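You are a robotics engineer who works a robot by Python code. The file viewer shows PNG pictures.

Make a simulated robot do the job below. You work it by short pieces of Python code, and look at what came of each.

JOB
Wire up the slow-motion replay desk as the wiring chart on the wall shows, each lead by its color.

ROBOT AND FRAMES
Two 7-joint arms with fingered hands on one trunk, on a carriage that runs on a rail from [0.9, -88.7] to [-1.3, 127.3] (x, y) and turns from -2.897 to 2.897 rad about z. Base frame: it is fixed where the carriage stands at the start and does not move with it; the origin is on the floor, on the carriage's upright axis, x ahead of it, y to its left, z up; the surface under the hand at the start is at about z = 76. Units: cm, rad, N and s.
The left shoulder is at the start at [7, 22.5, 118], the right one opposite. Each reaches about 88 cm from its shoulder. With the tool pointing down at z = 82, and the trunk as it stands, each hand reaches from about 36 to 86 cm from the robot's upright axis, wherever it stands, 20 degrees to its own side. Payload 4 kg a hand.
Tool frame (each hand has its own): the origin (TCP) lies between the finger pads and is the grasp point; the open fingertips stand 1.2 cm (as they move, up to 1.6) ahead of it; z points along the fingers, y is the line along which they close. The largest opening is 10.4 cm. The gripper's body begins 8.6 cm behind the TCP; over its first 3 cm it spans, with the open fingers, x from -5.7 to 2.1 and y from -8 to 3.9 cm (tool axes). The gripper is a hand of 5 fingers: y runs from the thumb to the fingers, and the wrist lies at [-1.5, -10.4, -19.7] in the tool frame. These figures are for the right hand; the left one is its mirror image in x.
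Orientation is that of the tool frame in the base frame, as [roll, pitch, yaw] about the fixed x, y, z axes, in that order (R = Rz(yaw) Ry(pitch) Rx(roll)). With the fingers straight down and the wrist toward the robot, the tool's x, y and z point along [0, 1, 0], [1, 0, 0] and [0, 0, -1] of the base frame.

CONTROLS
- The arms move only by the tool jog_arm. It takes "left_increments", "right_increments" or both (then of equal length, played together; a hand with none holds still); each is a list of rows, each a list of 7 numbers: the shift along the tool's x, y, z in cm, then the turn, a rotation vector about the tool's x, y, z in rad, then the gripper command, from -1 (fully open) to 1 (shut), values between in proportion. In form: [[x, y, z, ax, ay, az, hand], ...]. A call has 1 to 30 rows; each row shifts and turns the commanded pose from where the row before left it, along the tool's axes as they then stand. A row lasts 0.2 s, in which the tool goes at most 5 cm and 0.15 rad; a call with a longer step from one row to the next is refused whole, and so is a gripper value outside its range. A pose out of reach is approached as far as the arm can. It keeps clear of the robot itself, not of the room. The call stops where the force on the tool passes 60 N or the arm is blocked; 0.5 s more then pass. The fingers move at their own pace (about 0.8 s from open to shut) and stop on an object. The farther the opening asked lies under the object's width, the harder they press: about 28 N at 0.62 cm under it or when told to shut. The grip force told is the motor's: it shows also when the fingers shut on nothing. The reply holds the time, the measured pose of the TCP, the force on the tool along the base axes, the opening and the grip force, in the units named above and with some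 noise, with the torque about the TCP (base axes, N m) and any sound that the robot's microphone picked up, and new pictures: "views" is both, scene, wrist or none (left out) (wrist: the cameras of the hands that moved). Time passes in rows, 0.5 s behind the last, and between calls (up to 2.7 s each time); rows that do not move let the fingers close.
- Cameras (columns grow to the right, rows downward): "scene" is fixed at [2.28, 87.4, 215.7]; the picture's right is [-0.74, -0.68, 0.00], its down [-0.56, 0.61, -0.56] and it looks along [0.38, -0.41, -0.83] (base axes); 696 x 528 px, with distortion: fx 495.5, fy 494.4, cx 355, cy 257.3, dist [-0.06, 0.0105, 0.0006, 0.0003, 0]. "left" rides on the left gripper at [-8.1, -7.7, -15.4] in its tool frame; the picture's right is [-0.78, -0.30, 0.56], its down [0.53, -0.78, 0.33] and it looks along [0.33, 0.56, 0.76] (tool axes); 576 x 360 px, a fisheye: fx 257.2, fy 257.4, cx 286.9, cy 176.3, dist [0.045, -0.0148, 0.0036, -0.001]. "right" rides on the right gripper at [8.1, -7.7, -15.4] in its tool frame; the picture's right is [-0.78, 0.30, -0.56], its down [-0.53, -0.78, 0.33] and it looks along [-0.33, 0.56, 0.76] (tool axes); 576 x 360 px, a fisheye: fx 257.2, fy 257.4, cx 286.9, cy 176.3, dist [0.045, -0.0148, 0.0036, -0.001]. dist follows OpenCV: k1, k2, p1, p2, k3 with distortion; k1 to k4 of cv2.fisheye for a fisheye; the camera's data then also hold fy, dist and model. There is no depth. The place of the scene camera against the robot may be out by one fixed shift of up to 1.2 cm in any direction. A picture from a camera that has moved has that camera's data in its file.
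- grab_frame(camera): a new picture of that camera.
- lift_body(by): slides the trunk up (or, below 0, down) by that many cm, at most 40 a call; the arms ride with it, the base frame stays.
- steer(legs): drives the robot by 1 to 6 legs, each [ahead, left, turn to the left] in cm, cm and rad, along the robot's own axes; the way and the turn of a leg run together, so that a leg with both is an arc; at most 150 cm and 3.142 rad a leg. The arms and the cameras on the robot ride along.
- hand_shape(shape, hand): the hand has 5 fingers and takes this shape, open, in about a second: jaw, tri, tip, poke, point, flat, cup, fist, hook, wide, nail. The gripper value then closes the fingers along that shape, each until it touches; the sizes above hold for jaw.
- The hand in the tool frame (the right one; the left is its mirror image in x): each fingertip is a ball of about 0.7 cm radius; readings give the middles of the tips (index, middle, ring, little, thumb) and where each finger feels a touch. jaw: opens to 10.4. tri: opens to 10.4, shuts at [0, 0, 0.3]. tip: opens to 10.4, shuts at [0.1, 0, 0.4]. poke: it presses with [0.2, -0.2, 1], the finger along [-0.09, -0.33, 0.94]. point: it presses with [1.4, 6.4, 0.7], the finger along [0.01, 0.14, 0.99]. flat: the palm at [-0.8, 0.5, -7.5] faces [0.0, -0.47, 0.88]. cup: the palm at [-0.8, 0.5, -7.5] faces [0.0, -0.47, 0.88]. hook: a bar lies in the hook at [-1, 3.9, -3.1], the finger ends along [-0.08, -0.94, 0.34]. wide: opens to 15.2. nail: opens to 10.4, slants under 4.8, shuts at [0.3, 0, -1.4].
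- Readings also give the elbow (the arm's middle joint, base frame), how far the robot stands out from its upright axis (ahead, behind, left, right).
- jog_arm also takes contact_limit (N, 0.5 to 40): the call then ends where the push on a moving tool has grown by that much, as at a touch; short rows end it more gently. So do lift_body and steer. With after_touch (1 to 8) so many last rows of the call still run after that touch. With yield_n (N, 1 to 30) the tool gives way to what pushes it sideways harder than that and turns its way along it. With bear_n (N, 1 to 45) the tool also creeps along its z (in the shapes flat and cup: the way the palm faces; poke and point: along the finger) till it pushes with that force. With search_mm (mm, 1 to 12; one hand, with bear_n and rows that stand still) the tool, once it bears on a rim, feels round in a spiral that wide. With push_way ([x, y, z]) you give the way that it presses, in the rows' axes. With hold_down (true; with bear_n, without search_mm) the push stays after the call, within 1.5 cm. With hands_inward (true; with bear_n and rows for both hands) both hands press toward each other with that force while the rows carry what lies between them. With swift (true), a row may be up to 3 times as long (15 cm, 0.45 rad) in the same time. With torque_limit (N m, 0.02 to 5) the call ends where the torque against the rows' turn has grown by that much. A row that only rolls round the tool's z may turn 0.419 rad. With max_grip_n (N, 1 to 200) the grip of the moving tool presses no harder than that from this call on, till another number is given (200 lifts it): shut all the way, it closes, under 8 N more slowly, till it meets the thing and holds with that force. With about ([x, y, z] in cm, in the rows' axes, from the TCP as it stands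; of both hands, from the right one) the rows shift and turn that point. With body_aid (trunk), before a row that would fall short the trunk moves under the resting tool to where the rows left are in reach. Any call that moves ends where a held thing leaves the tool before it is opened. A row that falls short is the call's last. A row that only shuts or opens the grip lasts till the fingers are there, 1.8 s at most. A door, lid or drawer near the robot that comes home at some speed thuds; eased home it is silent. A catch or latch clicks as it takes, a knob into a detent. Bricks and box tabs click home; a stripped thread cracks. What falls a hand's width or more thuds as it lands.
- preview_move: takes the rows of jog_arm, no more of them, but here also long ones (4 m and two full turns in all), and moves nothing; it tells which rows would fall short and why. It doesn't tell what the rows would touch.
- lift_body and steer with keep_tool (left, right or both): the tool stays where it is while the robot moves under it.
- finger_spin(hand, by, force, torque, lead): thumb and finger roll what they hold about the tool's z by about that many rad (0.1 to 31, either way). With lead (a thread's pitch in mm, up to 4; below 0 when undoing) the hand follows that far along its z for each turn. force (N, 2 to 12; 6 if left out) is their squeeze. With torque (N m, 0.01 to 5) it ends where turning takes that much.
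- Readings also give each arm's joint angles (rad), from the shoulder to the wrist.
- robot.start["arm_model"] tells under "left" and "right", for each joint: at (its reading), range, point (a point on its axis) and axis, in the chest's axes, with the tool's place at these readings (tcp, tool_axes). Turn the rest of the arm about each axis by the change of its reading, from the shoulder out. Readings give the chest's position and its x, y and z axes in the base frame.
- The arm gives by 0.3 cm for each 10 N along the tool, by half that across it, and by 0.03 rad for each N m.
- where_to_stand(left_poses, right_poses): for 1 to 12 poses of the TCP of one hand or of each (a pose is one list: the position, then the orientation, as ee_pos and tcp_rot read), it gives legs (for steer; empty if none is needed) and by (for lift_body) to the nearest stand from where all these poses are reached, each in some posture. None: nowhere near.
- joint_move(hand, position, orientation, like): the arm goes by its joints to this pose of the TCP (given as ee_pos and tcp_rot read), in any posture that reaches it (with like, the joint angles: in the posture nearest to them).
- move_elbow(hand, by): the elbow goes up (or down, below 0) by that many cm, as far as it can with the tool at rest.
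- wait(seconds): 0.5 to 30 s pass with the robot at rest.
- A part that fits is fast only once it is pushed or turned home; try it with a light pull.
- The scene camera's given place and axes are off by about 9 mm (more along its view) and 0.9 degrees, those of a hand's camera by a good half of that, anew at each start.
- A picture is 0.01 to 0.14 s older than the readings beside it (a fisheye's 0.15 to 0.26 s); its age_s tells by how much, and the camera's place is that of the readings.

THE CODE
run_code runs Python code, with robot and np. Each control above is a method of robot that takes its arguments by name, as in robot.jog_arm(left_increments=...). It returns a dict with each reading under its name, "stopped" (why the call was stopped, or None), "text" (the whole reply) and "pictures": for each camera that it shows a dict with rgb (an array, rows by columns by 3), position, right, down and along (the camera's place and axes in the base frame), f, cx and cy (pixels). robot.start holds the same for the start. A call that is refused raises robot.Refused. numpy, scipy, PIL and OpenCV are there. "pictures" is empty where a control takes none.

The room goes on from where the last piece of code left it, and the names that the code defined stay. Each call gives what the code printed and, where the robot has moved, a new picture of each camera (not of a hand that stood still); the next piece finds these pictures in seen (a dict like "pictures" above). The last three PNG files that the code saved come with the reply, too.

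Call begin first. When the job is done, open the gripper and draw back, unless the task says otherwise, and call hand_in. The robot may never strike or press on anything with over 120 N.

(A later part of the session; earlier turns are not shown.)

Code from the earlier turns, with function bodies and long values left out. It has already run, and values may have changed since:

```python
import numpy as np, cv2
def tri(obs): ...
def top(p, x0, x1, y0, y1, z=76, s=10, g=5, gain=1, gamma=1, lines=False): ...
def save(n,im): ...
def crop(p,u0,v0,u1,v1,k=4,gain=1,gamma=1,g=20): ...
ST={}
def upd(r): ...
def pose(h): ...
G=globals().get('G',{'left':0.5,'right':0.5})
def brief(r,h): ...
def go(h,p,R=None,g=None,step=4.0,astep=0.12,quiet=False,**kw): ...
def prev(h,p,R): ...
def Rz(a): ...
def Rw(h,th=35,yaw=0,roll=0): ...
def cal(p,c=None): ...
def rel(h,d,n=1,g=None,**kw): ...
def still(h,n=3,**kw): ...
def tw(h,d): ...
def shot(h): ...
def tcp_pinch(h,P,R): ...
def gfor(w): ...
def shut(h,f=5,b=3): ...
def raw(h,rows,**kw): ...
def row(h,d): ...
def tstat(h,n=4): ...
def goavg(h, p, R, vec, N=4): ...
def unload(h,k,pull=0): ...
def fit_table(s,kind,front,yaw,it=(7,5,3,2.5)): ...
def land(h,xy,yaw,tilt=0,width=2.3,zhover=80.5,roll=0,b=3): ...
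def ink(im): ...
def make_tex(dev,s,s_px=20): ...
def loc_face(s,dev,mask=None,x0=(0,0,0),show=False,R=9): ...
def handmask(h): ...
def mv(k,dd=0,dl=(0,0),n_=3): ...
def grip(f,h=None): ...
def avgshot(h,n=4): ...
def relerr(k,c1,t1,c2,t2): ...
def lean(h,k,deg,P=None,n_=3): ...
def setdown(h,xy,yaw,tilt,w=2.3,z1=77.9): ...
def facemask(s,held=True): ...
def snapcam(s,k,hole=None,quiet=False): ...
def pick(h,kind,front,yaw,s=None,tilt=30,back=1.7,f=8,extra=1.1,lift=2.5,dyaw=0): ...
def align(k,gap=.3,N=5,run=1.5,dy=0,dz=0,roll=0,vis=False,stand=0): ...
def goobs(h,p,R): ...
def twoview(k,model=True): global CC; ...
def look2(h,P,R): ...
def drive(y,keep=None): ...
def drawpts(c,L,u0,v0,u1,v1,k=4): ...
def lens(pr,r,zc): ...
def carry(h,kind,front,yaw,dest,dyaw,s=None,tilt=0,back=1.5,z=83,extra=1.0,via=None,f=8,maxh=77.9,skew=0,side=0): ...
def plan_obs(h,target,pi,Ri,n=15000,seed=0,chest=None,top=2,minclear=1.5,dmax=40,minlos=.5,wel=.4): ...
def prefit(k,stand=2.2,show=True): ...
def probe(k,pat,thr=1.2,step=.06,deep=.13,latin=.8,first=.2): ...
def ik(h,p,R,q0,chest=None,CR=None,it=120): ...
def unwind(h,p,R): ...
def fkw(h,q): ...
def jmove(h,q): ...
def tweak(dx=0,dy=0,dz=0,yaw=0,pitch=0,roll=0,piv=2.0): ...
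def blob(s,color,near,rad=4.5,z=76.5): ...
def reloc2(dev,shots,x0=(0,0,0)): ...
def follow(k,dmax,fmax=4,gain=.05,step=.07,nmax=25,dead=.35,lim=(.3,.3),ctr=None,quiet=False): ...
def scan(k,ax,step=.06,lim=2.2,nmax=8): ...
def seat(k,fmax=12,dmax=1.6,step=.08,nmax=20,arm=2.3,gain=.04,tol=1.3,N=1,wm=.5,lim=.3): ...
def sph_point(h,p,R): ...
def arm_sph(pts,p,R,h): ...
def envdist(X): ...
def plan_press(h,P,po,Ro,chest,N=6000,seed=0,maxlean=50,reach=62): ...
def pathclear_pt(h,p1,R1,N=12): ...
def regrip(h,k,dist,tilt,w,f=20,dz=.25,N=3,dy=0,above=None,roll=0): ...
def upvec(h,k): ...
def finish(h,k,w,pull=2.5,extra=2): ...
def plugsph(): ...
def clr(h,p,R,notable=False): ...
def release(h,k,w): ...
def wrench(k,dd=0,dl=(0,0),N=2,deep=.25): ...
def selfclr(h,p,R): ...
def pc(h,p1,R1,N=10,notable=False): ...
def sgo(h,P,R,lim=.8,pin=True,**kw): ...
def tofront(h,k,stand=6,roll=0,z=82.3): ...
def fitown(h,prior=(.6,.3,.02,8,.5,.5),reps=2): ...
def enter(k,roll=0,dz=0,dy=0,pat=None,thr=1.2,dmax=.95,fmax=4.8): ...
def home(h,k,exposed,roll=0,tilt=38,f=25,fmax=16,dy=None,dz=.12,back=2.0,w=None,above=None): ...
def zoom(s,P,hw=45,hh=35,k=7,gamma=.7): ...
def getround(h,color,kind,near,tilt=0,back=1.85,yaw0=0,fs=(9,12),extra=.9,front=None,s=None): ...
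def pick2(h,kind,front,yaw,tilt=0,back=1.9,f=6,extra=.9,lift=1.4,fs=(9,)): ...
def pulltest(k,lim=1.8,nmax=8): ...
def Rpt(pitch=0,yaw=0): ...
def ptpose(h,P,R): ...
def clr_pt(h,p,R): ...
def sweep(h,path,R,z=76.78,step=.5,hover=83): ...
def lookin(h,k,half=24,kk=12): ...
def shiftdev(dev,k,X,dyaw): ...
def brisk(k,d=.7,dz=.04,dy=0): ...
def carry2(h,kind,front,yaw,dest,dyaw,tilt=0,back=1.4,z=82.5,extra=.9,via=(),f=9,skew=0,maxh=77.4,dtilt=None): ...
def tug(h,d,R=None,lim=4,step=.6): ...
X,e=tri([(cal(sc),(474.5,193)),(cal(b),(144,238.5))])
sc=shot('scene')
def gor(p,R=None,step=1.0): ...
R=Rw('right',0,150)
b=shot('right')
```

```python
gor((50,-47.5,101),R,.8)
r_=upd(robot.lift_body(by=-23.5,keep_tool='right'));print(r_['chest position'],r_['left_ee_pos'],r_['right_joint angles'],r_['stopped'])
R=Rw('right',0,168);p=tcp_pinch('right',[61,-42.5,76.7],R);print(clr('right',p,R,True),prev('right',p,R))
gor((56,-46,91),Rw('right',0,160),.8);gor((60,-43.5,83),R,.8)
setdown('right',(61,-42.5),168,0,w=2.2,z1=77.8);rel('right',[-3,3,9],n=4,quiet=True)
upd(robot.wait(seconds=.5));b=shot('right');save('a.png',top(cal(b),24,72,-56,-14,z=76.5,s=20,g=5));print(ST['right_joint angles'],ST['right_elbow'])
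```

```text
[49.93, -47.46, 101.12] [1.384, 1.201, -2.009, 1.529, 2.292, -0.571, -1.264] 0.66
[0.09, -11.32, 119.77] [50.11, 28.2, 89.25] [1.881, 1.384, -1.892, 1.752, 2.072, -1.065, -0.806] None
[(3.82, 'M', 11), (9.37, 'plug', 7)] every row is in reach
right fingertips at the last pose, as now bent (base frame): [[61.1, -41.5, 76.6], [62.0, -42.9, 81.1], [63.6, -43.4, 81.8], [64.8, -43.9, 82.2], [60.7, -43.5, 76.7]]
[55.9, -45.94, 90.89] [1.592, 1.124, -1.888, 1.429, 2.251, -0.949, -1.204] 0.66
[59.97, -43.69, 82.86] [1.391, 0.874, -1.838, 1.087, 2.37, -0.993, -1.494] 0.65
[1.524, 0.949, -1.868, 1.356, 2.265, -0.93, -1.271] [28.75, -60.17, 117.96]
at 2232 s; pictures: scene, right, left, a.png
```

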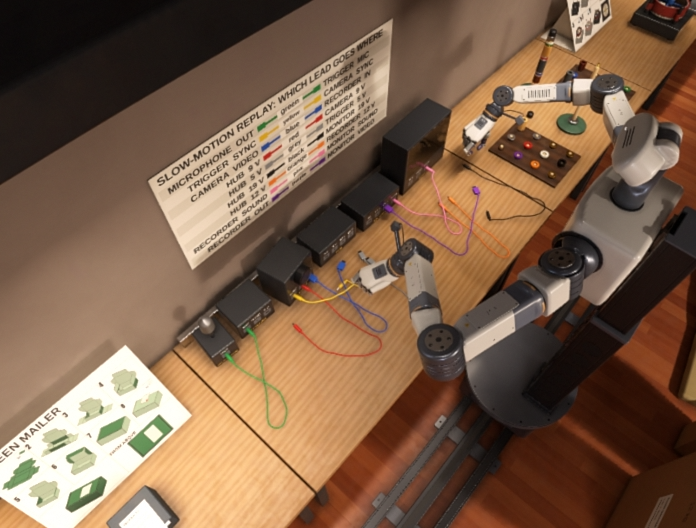

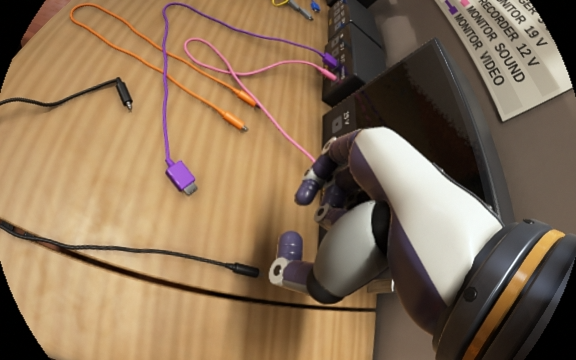

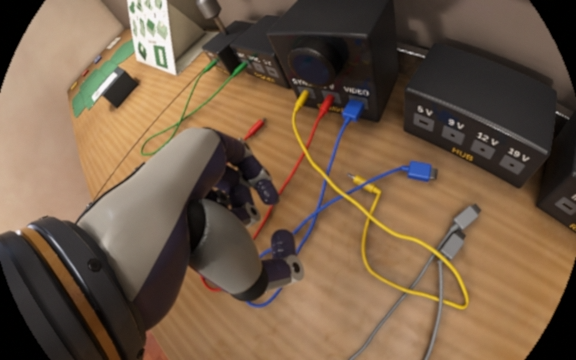

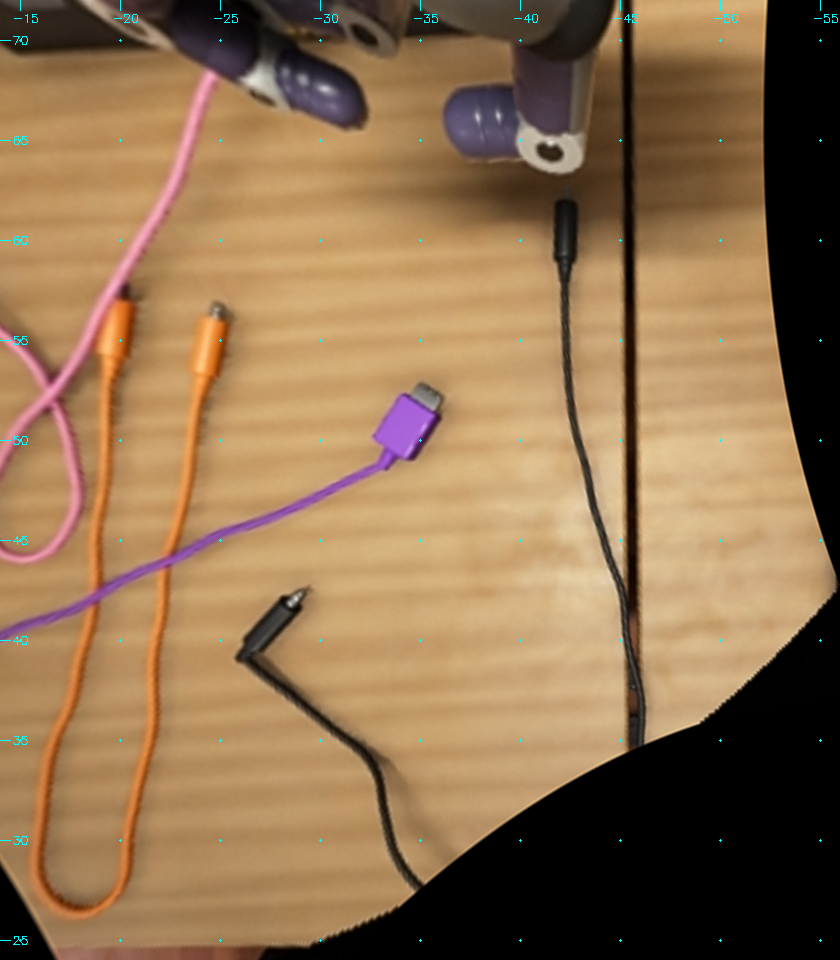

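```python
sgo('right',[52,-36,93],Rw('right',10,80));sgo('right',[52,-38,92],Rw('right',25,10));print(ST['right_joint angles'],ST['right_elbow'])
if ST['right_elbow'][2]>104: r_=upd(robot.move_elbow(hand='right',by=float(100-ST['right_elbow'][2])));print(r_['right_joint angles'],r_['right_elbow'])
drive(3,keep='left')
h='left';VV=[]
for P,R in(([54,35,86],Rw(h,5,-15)),([52,26,86],Rw(h,0,-30))):
    sgo(h,P,R);upd(robot.wait(seconds=.5));VV.append(avgshot(h,4))
save('a.png',top(cal(VV[0]),46,70,16,46,z=76.6,s=34,g=2,gamma=.8))
save('b.png',top(cal(VV[1]),42,68,2,32,z=76.6,s=34,g=2,gamma=.8))
```

```text
right p=[ 52.27 -36.28  91.66] F=[-0.6  0.1 -1.2] w=2.22 gf=0.1 err 0.31 cm 0.006 rad
[1.456, 0.873, -1.84, 2.114, 0.703, -1.761, 2.852] [30.17, -58.43, 116.51]
[0.771, 0.803, -1.021, 2.112, 0.319, -2.005, 2.405] [25.34, -56.76, 102.54]
chest [-0.02, 3.19, 119.55] None
at 2247 s; pictures: scene, right, left, a.png, b.png
```

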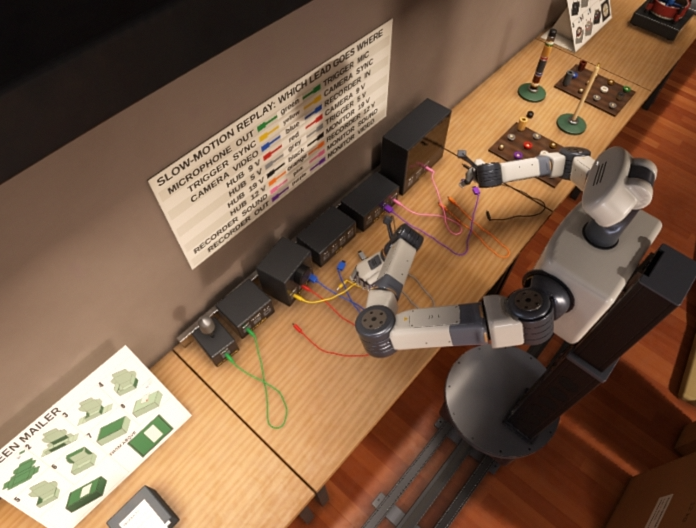

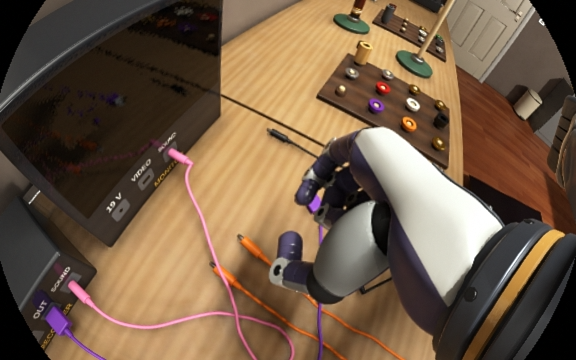

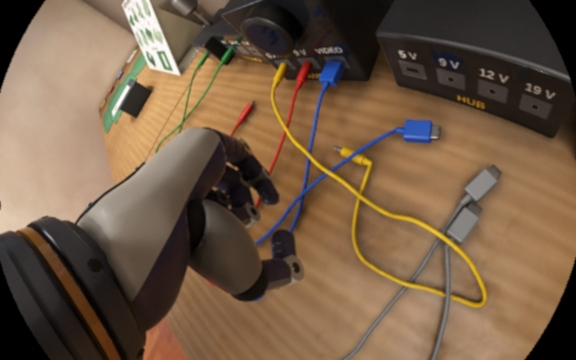

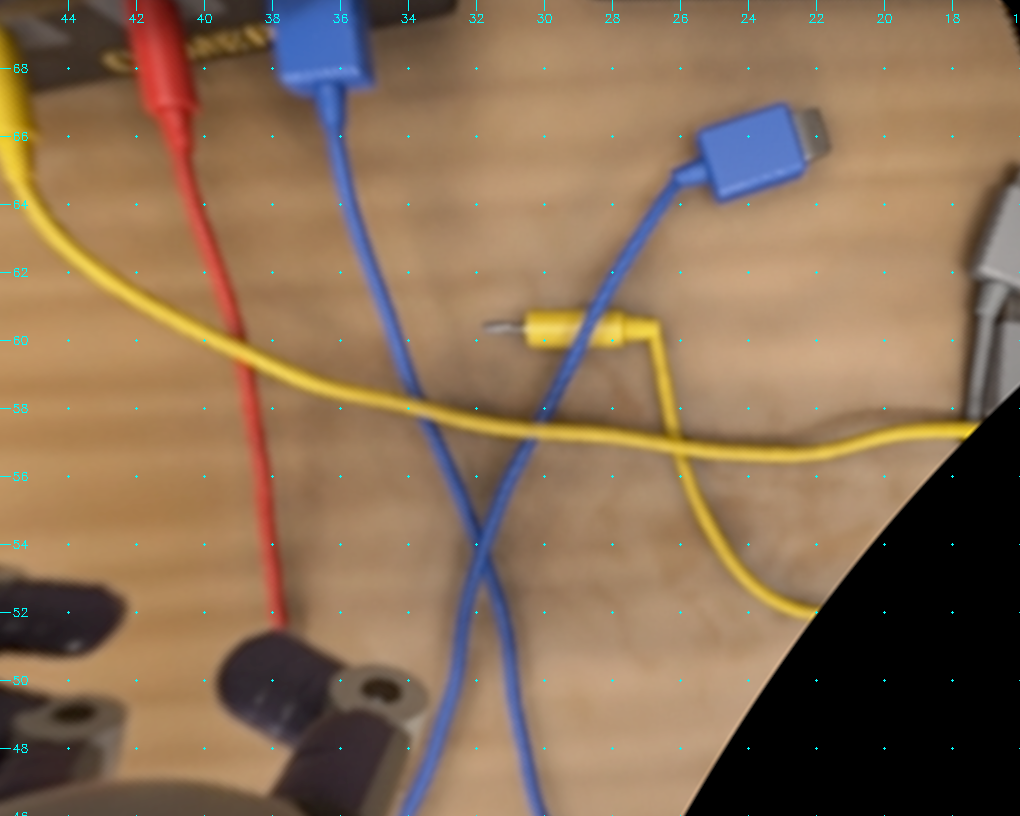

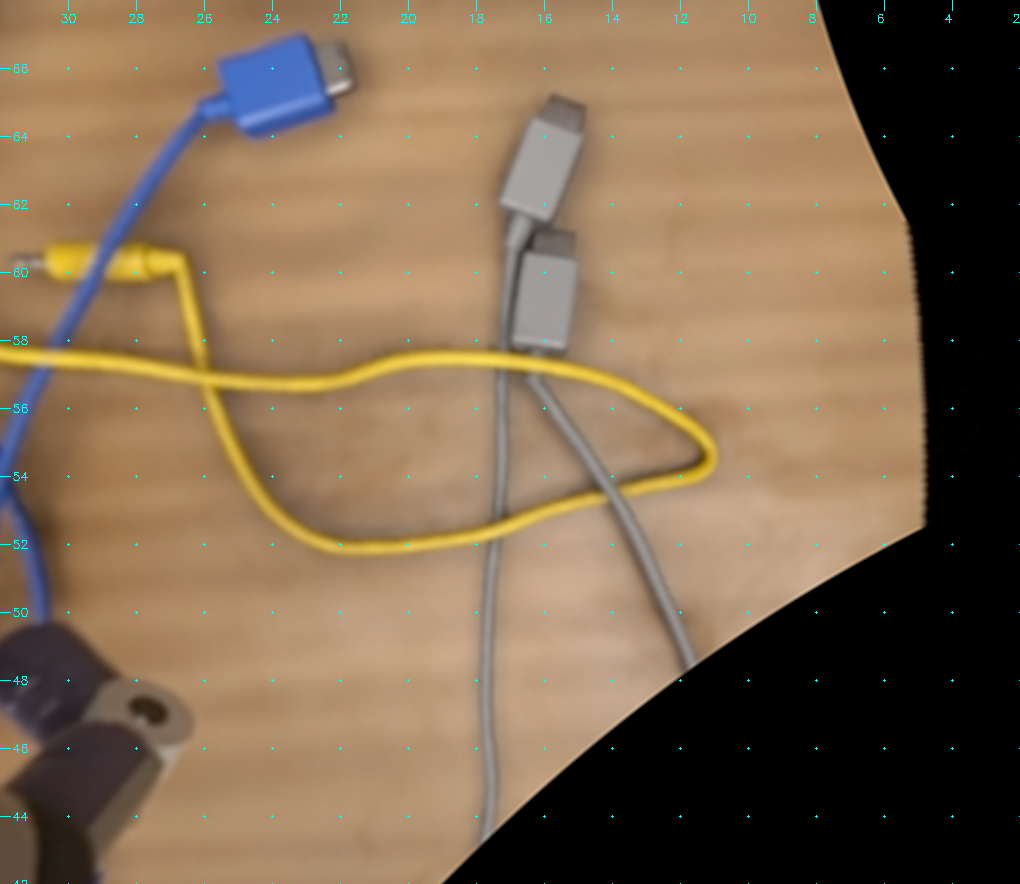

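```python
R=Rpt(5,0);sgo(h,[48,24,88],R);upd(robot.hand_shape(shape='point',hand=h))
print(prev(h,ptpose(h,[44,22,76.8],R),R))
sweep(h,[(54.2,22.8),(50,22.6),(44.5,22.3)],R,step=.4)
sgo(h,[44,32,88],Rpt(0,0));upd(robot.wait(seconds=.5));a=avgshot(h,3)
save('a.png',top(cal(a),38,70,4,38,z=76.6,s=28,g=2,gamma=.8))
```

```text
every row is in reach
left fingertips at the last pose, as now bent (base frame): [[44.2, 22.1, 76.8], [36.4, 24.4, 81.3], [36.1, 26.0, 81.7], [36.1, 27.2, 82.1], [40.7, 21.7, 79.1]]
landed [53.97 22.79 76.48] True
end [44.27 22.44 76.7 ]
at 2268 s; pictures: scene, left, a.png
```

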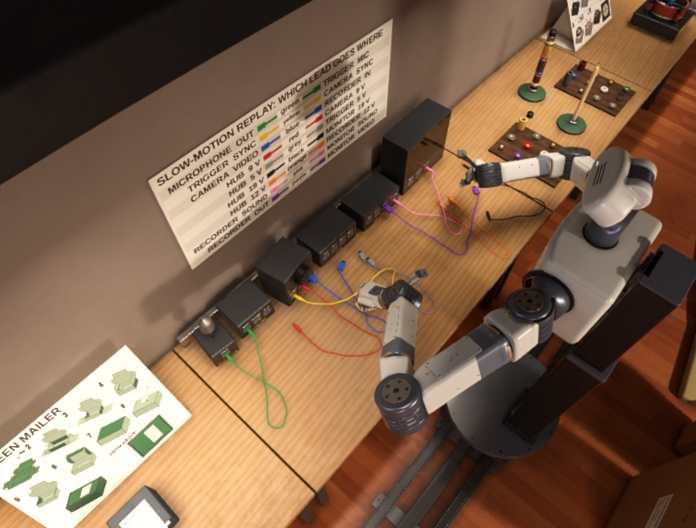

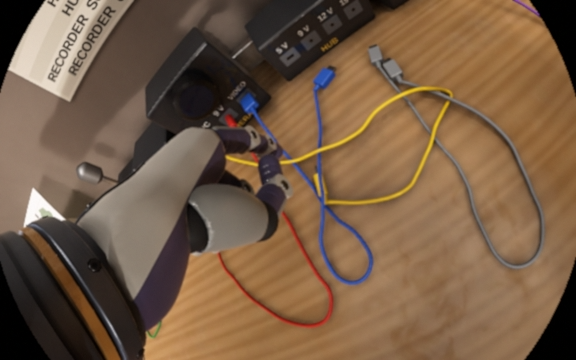

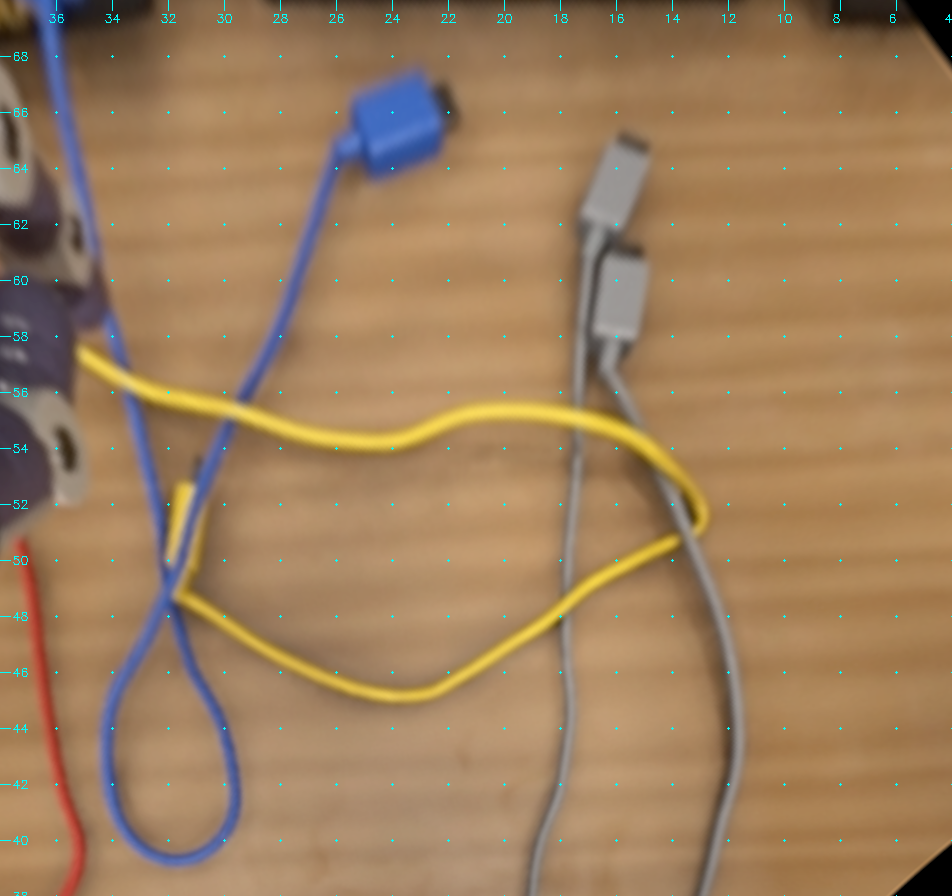

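```python
upd(robot.hand_shape(shape='nail',hand=h));G[h]=gfor(.6);still(h,n=3,quiet=True)
def wipe(h,xy,yaw,d,f=4,step=.35):
    R=Rw(h,0,yaw);G[h]=gfor(.6);sgo(h,[*xy,81.5],R)
    goavg(h,tcp_pinch(h,[*xy,78],R),R,[0,0,-1.5],N=3)
    raw(h,[row(h,[0,0,-.12])]*13,contact_limit=2);still(h,n=3,bear_n=f,push_way=tw(h,[0,0,-1]))
    d=np.r_[d,0];N=int(np.ceil(np.linalg.norm(d)/step));r=raw(h,[row(h,d/N)]*N,bear_n=f,push_way=tw(h,[0,0,-1]));print(brief(r,h));a=avgshot(h,2)
    rel(h,[0,0,6],n=6,quiet=True);return a
a0=wipe(h,(48.0,26.9),-90,(-2.2,-7.2))
sgo(h,[44,28,86],Rpt(0,0));upd(robot.wait(seconds=.5));a=avgshot(h,3)
save('a.png',top(cal(a),36,68,4,38,z=76.6,s=28,g=2,gamma=.8));save('b.png',a0['rgb'])
```

```text
left p=[47.96 27.14 75.25] F=[-0.1   0.07  2.6 ] w=0.79 gf=0.1 | left_touch: [[-0.59, 1.4, -0.7], -, -, -, -]
left p=[45.84 20.05 75.26] F=[1.1 2.7 4.3] w=0.74 gf=0.2 | left_touch: [[-0.6, 1.23, -0.64], -, -, -, -]
at 2287 s; pictures: scene, left, a.png, b.png
```

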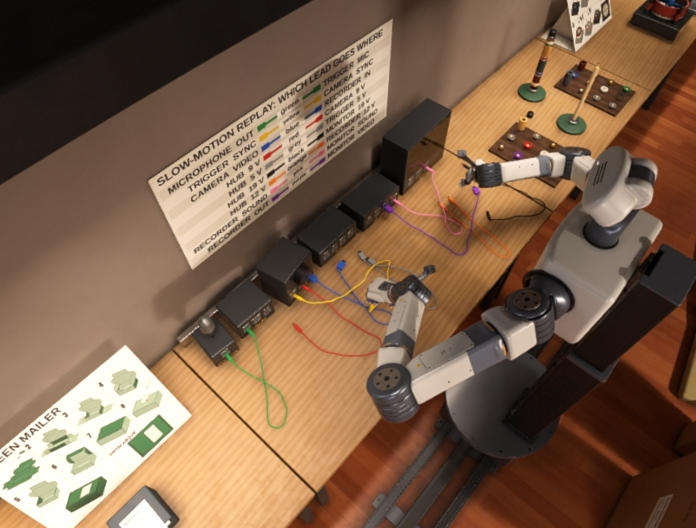

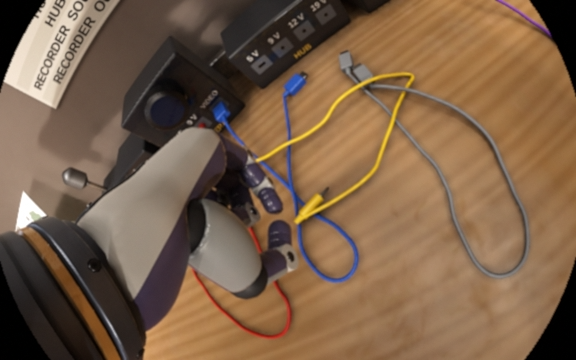

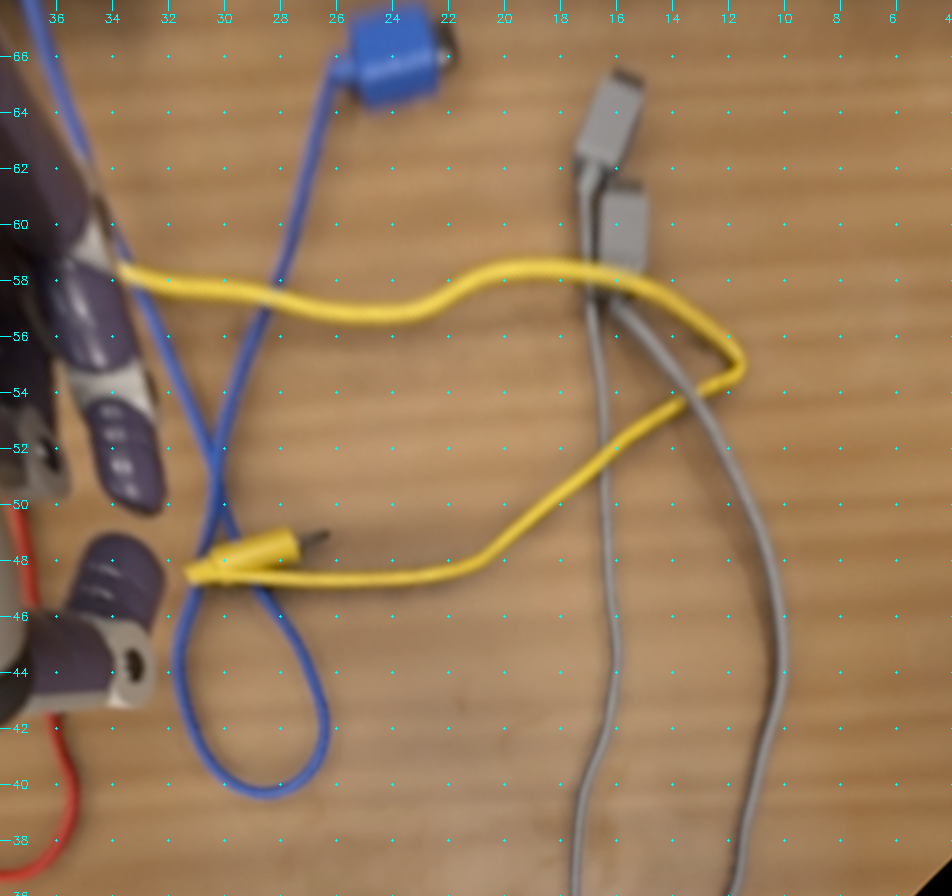

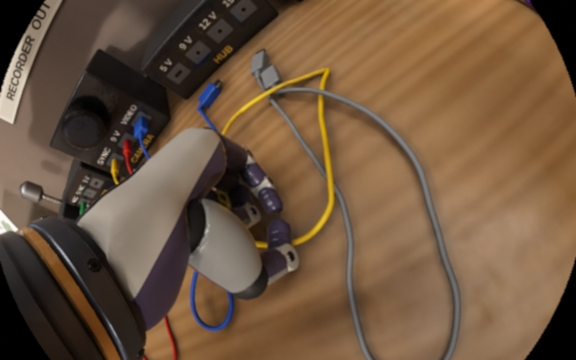

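```python
G[h]=gfor(1.9);VV=[]
for P,R in(([48.3,31.5,82],Rw(h,0,-75)),([45,31,82.5],Rw(h,10,-20))):
    sgo(h,P,R);upd(robot.wait(seconds=.5));VV.append(avgshot(h,4))
save('a.png',np.hstack([top(cal(x),43,53,23,34,z=77,s=60,g=1,gamma=.8) for x in VV]));print([cal(x)['position'] for x in VV])
```

```text
[array([42.92, 21.54, 95.93]), array([47.58, 21.57, 97.83])]
at 2292 s; pictures: scene, left, a.png
```

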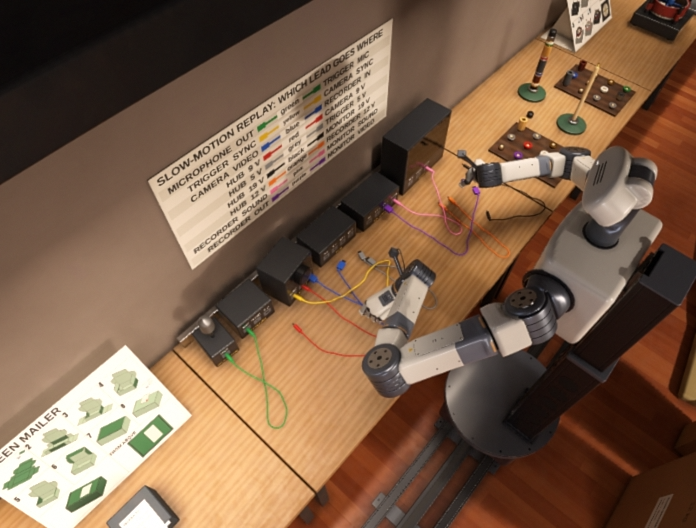

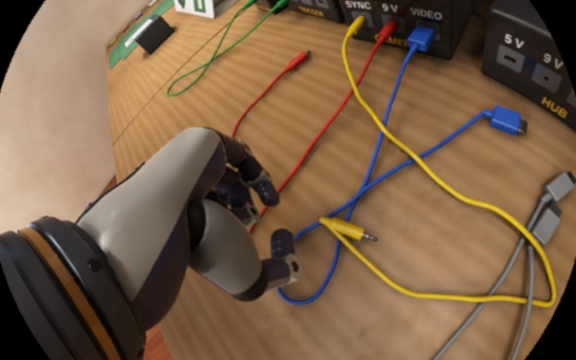

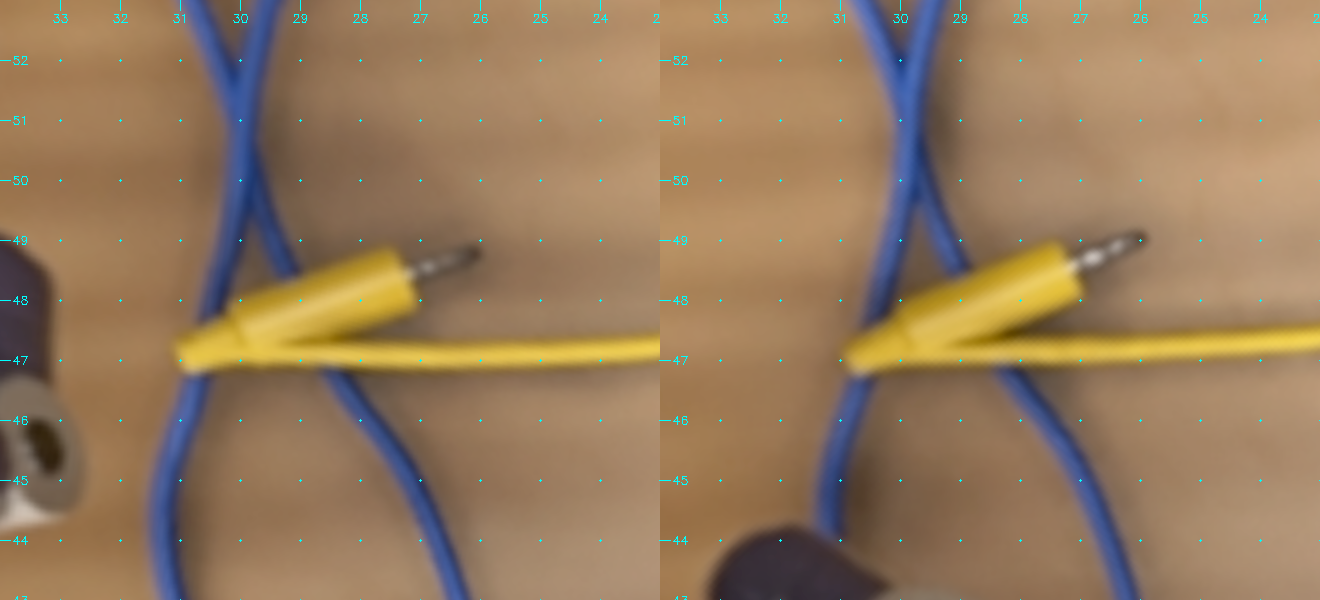

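```python
P=np.array([48.4,27.25])-Rz(-71)[:2,0]*.6
land(h,P,-71,tilt=0,width=1.7);a=avgshot(h,2)
shut(h,f=8,b=2.5);b=avgshot(h,2);rel(h,[0,0,2.5],n=4,quiet=True);tstat(h,2);c=avgshot(h,2)
save('a.png',np.hstack([crop(x,225,165,345,275,k=4,gamma=.7) for x in(a,b,c)]))
```

```text
left p=[48.21 28.19 75.55] F=[-0.25  0.62  1.71] w=1.71 gf=0.0
tips [49.85 28.41 76.79 46.8  27.41 77.02]
left p=[48.07 28.15 75.48] F=[-0.45 -0.99  2.27] w=0.67 gf=8.2 | left_touch: [[-0.31, 0.4, -1.4], -, -, -, [-0.19, -0.65, -1.36]]
tips [49.07 28.03 76.89 47.07 27.56 77.09]
touch [-0.11  0.39 -0.95 -0.28 -0.7  -1.17] w,gf [0.61 8.1 ] tips [-0.43  0.9  -1.41 -0.24 -1.14 -1.61] others []
at 2304 s; pictures: scene, left, a.png
```

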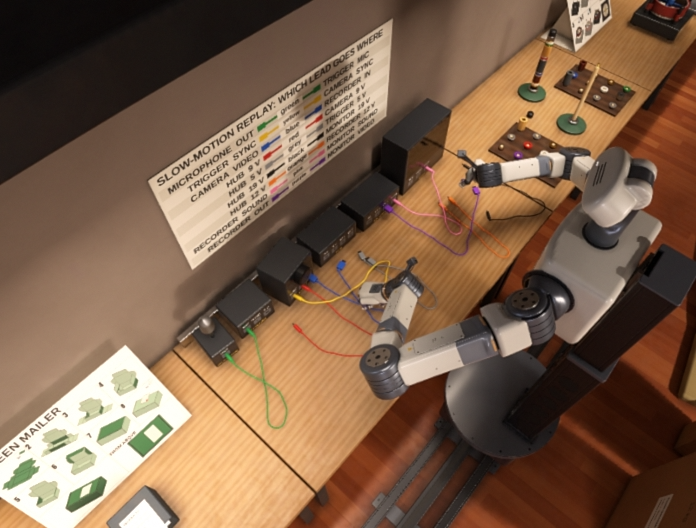

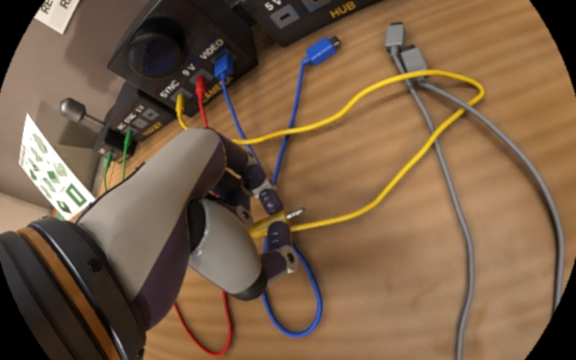

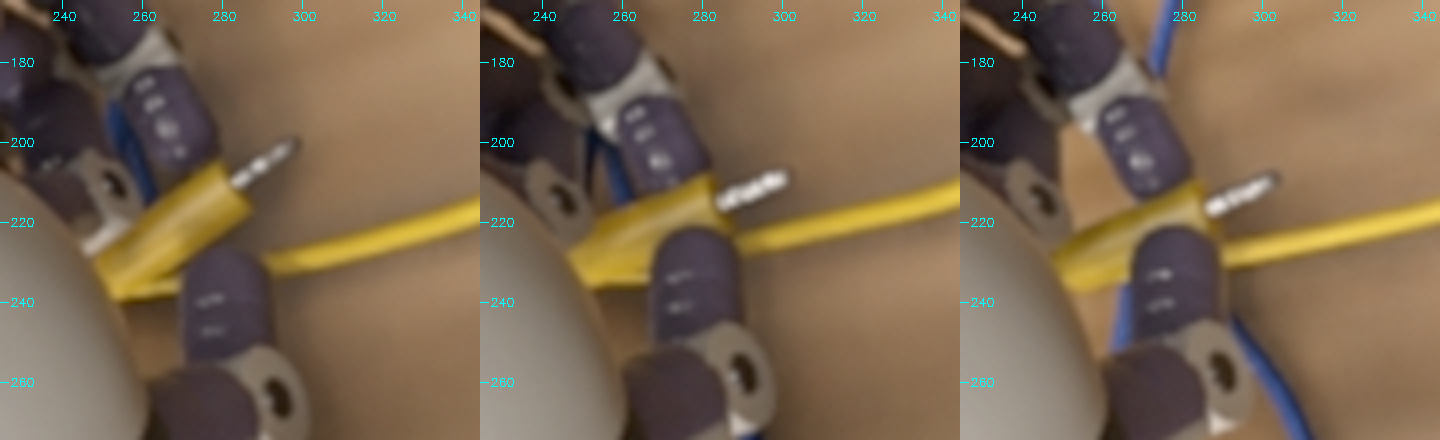

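```python
grip(10,h);rel(h,[0,0,4.5],n=5,quiet=True)
for P,yw in(([47,35,84],-45),([49,43,84],-20)):
    r=sgo(h,P,Rw(h,0,yw),step=.8,astep=.06,contact_limit=4);r=still(h,n=3)
drive(20,keep='left')
save('a.png',top(cal(shot('scene')),28,72,0,66,z=76.5,s=14))
```

```text
grip 9.7 0.53
left p=[46.88 35.18 82.67] F=[-0.05 -0.14 -0.44] w=0.44 gf=9.8 | left_touch: [[-0.21, 0.29, -1.1], -, -, -, [-0.07, -0.71, -1.02]]
left p=[48.71 43.03 82.48] F=[ 0.2  -0.03 -0.06] w=0.43 gf=9.5 | left_touch: [[-0.21, 0.33, -1.15], -, -, -, [-0.21, -0.57, -1.07]]
chest [-0.2, 20.04, 119.65] None
at 2318 s; pictures: scene, right, left, a.png
```

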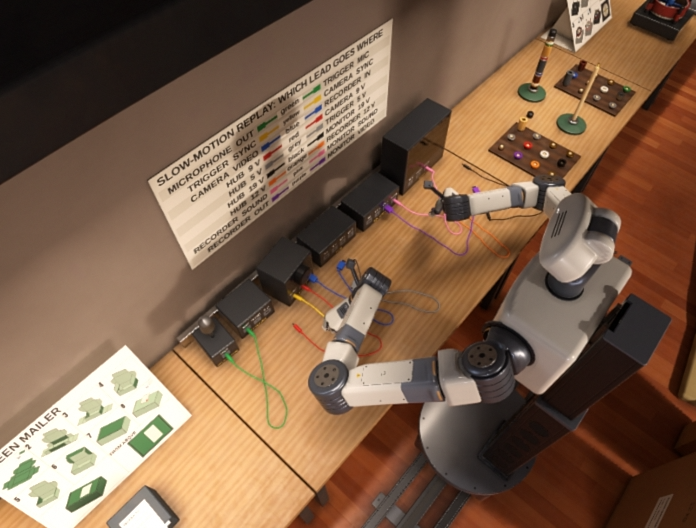

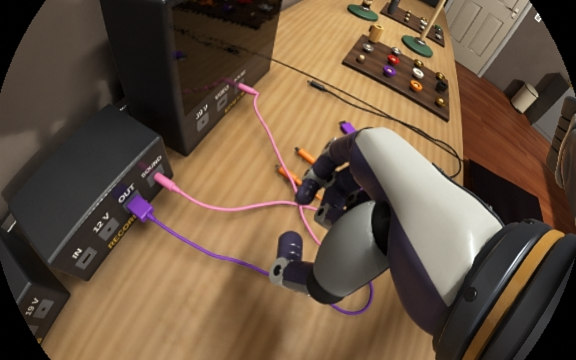

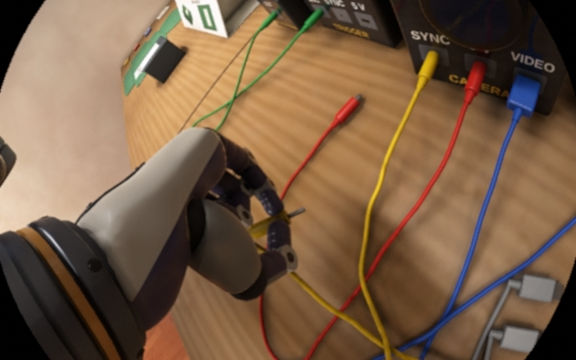

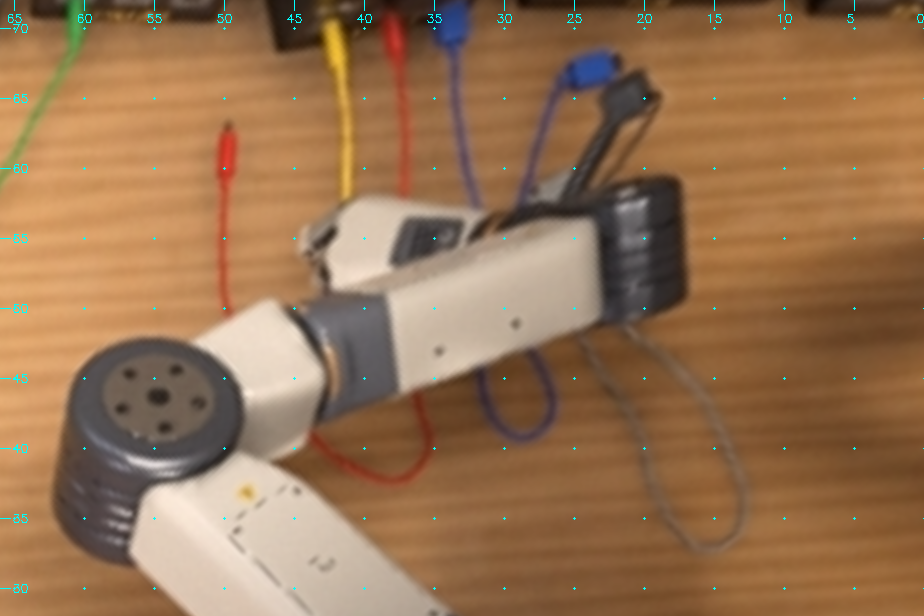

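```python
for P,yw in(([53,51,83],0),([59,56.3,81.5],8)):
    r=sgo(h,P,Rw(h,0,yw),step=.8,astep=.06,contact_limit=4);r=still(h,n=3)
setdown(h,(59,56.3),8,0,w=2.1,z1=78.2);rel(h,[0,0,3],n=2,quiet=True)
sgo(h,[56,58,83],Rw(h,5,0));upd(robot.wait(seconds=.5));s=avgshot(h,3)
save('a.png',top(cal(s),46,66,44,64,z=76.54,s=45,g=1))
sgo(h,[50,62,92],Rw(h,15,0));save('b.png',top(cal(shot('scene')),28,72,0,66,z=76.5,s=14))
```

```text
left p=[52.78 51.14 81.56] F=[ 0.06 -0.45  0.19] w=0.40 gf=10.3 | left_touch: [[-0.28, 0.25, -1.03], -, -, -, [-0.26, -0.73, -1.1]]
left p=[58.69 56.29 80.04] F=[-0.09 -0.13 -0.32] w=0.39 gf=10.0 | left_touch: [[-0.11, 0.37, -0.96], -, -, -, [-0.22, -0.68, -1.04]]
left p=[50.22 62.38 90.35] F=[ 0.6 -0.4 -0.2] w=2.12 gf=0.0 err 0.33 cm 0.006 rad
at 2338 s; pictures: scene, left, a.png, b.png
```

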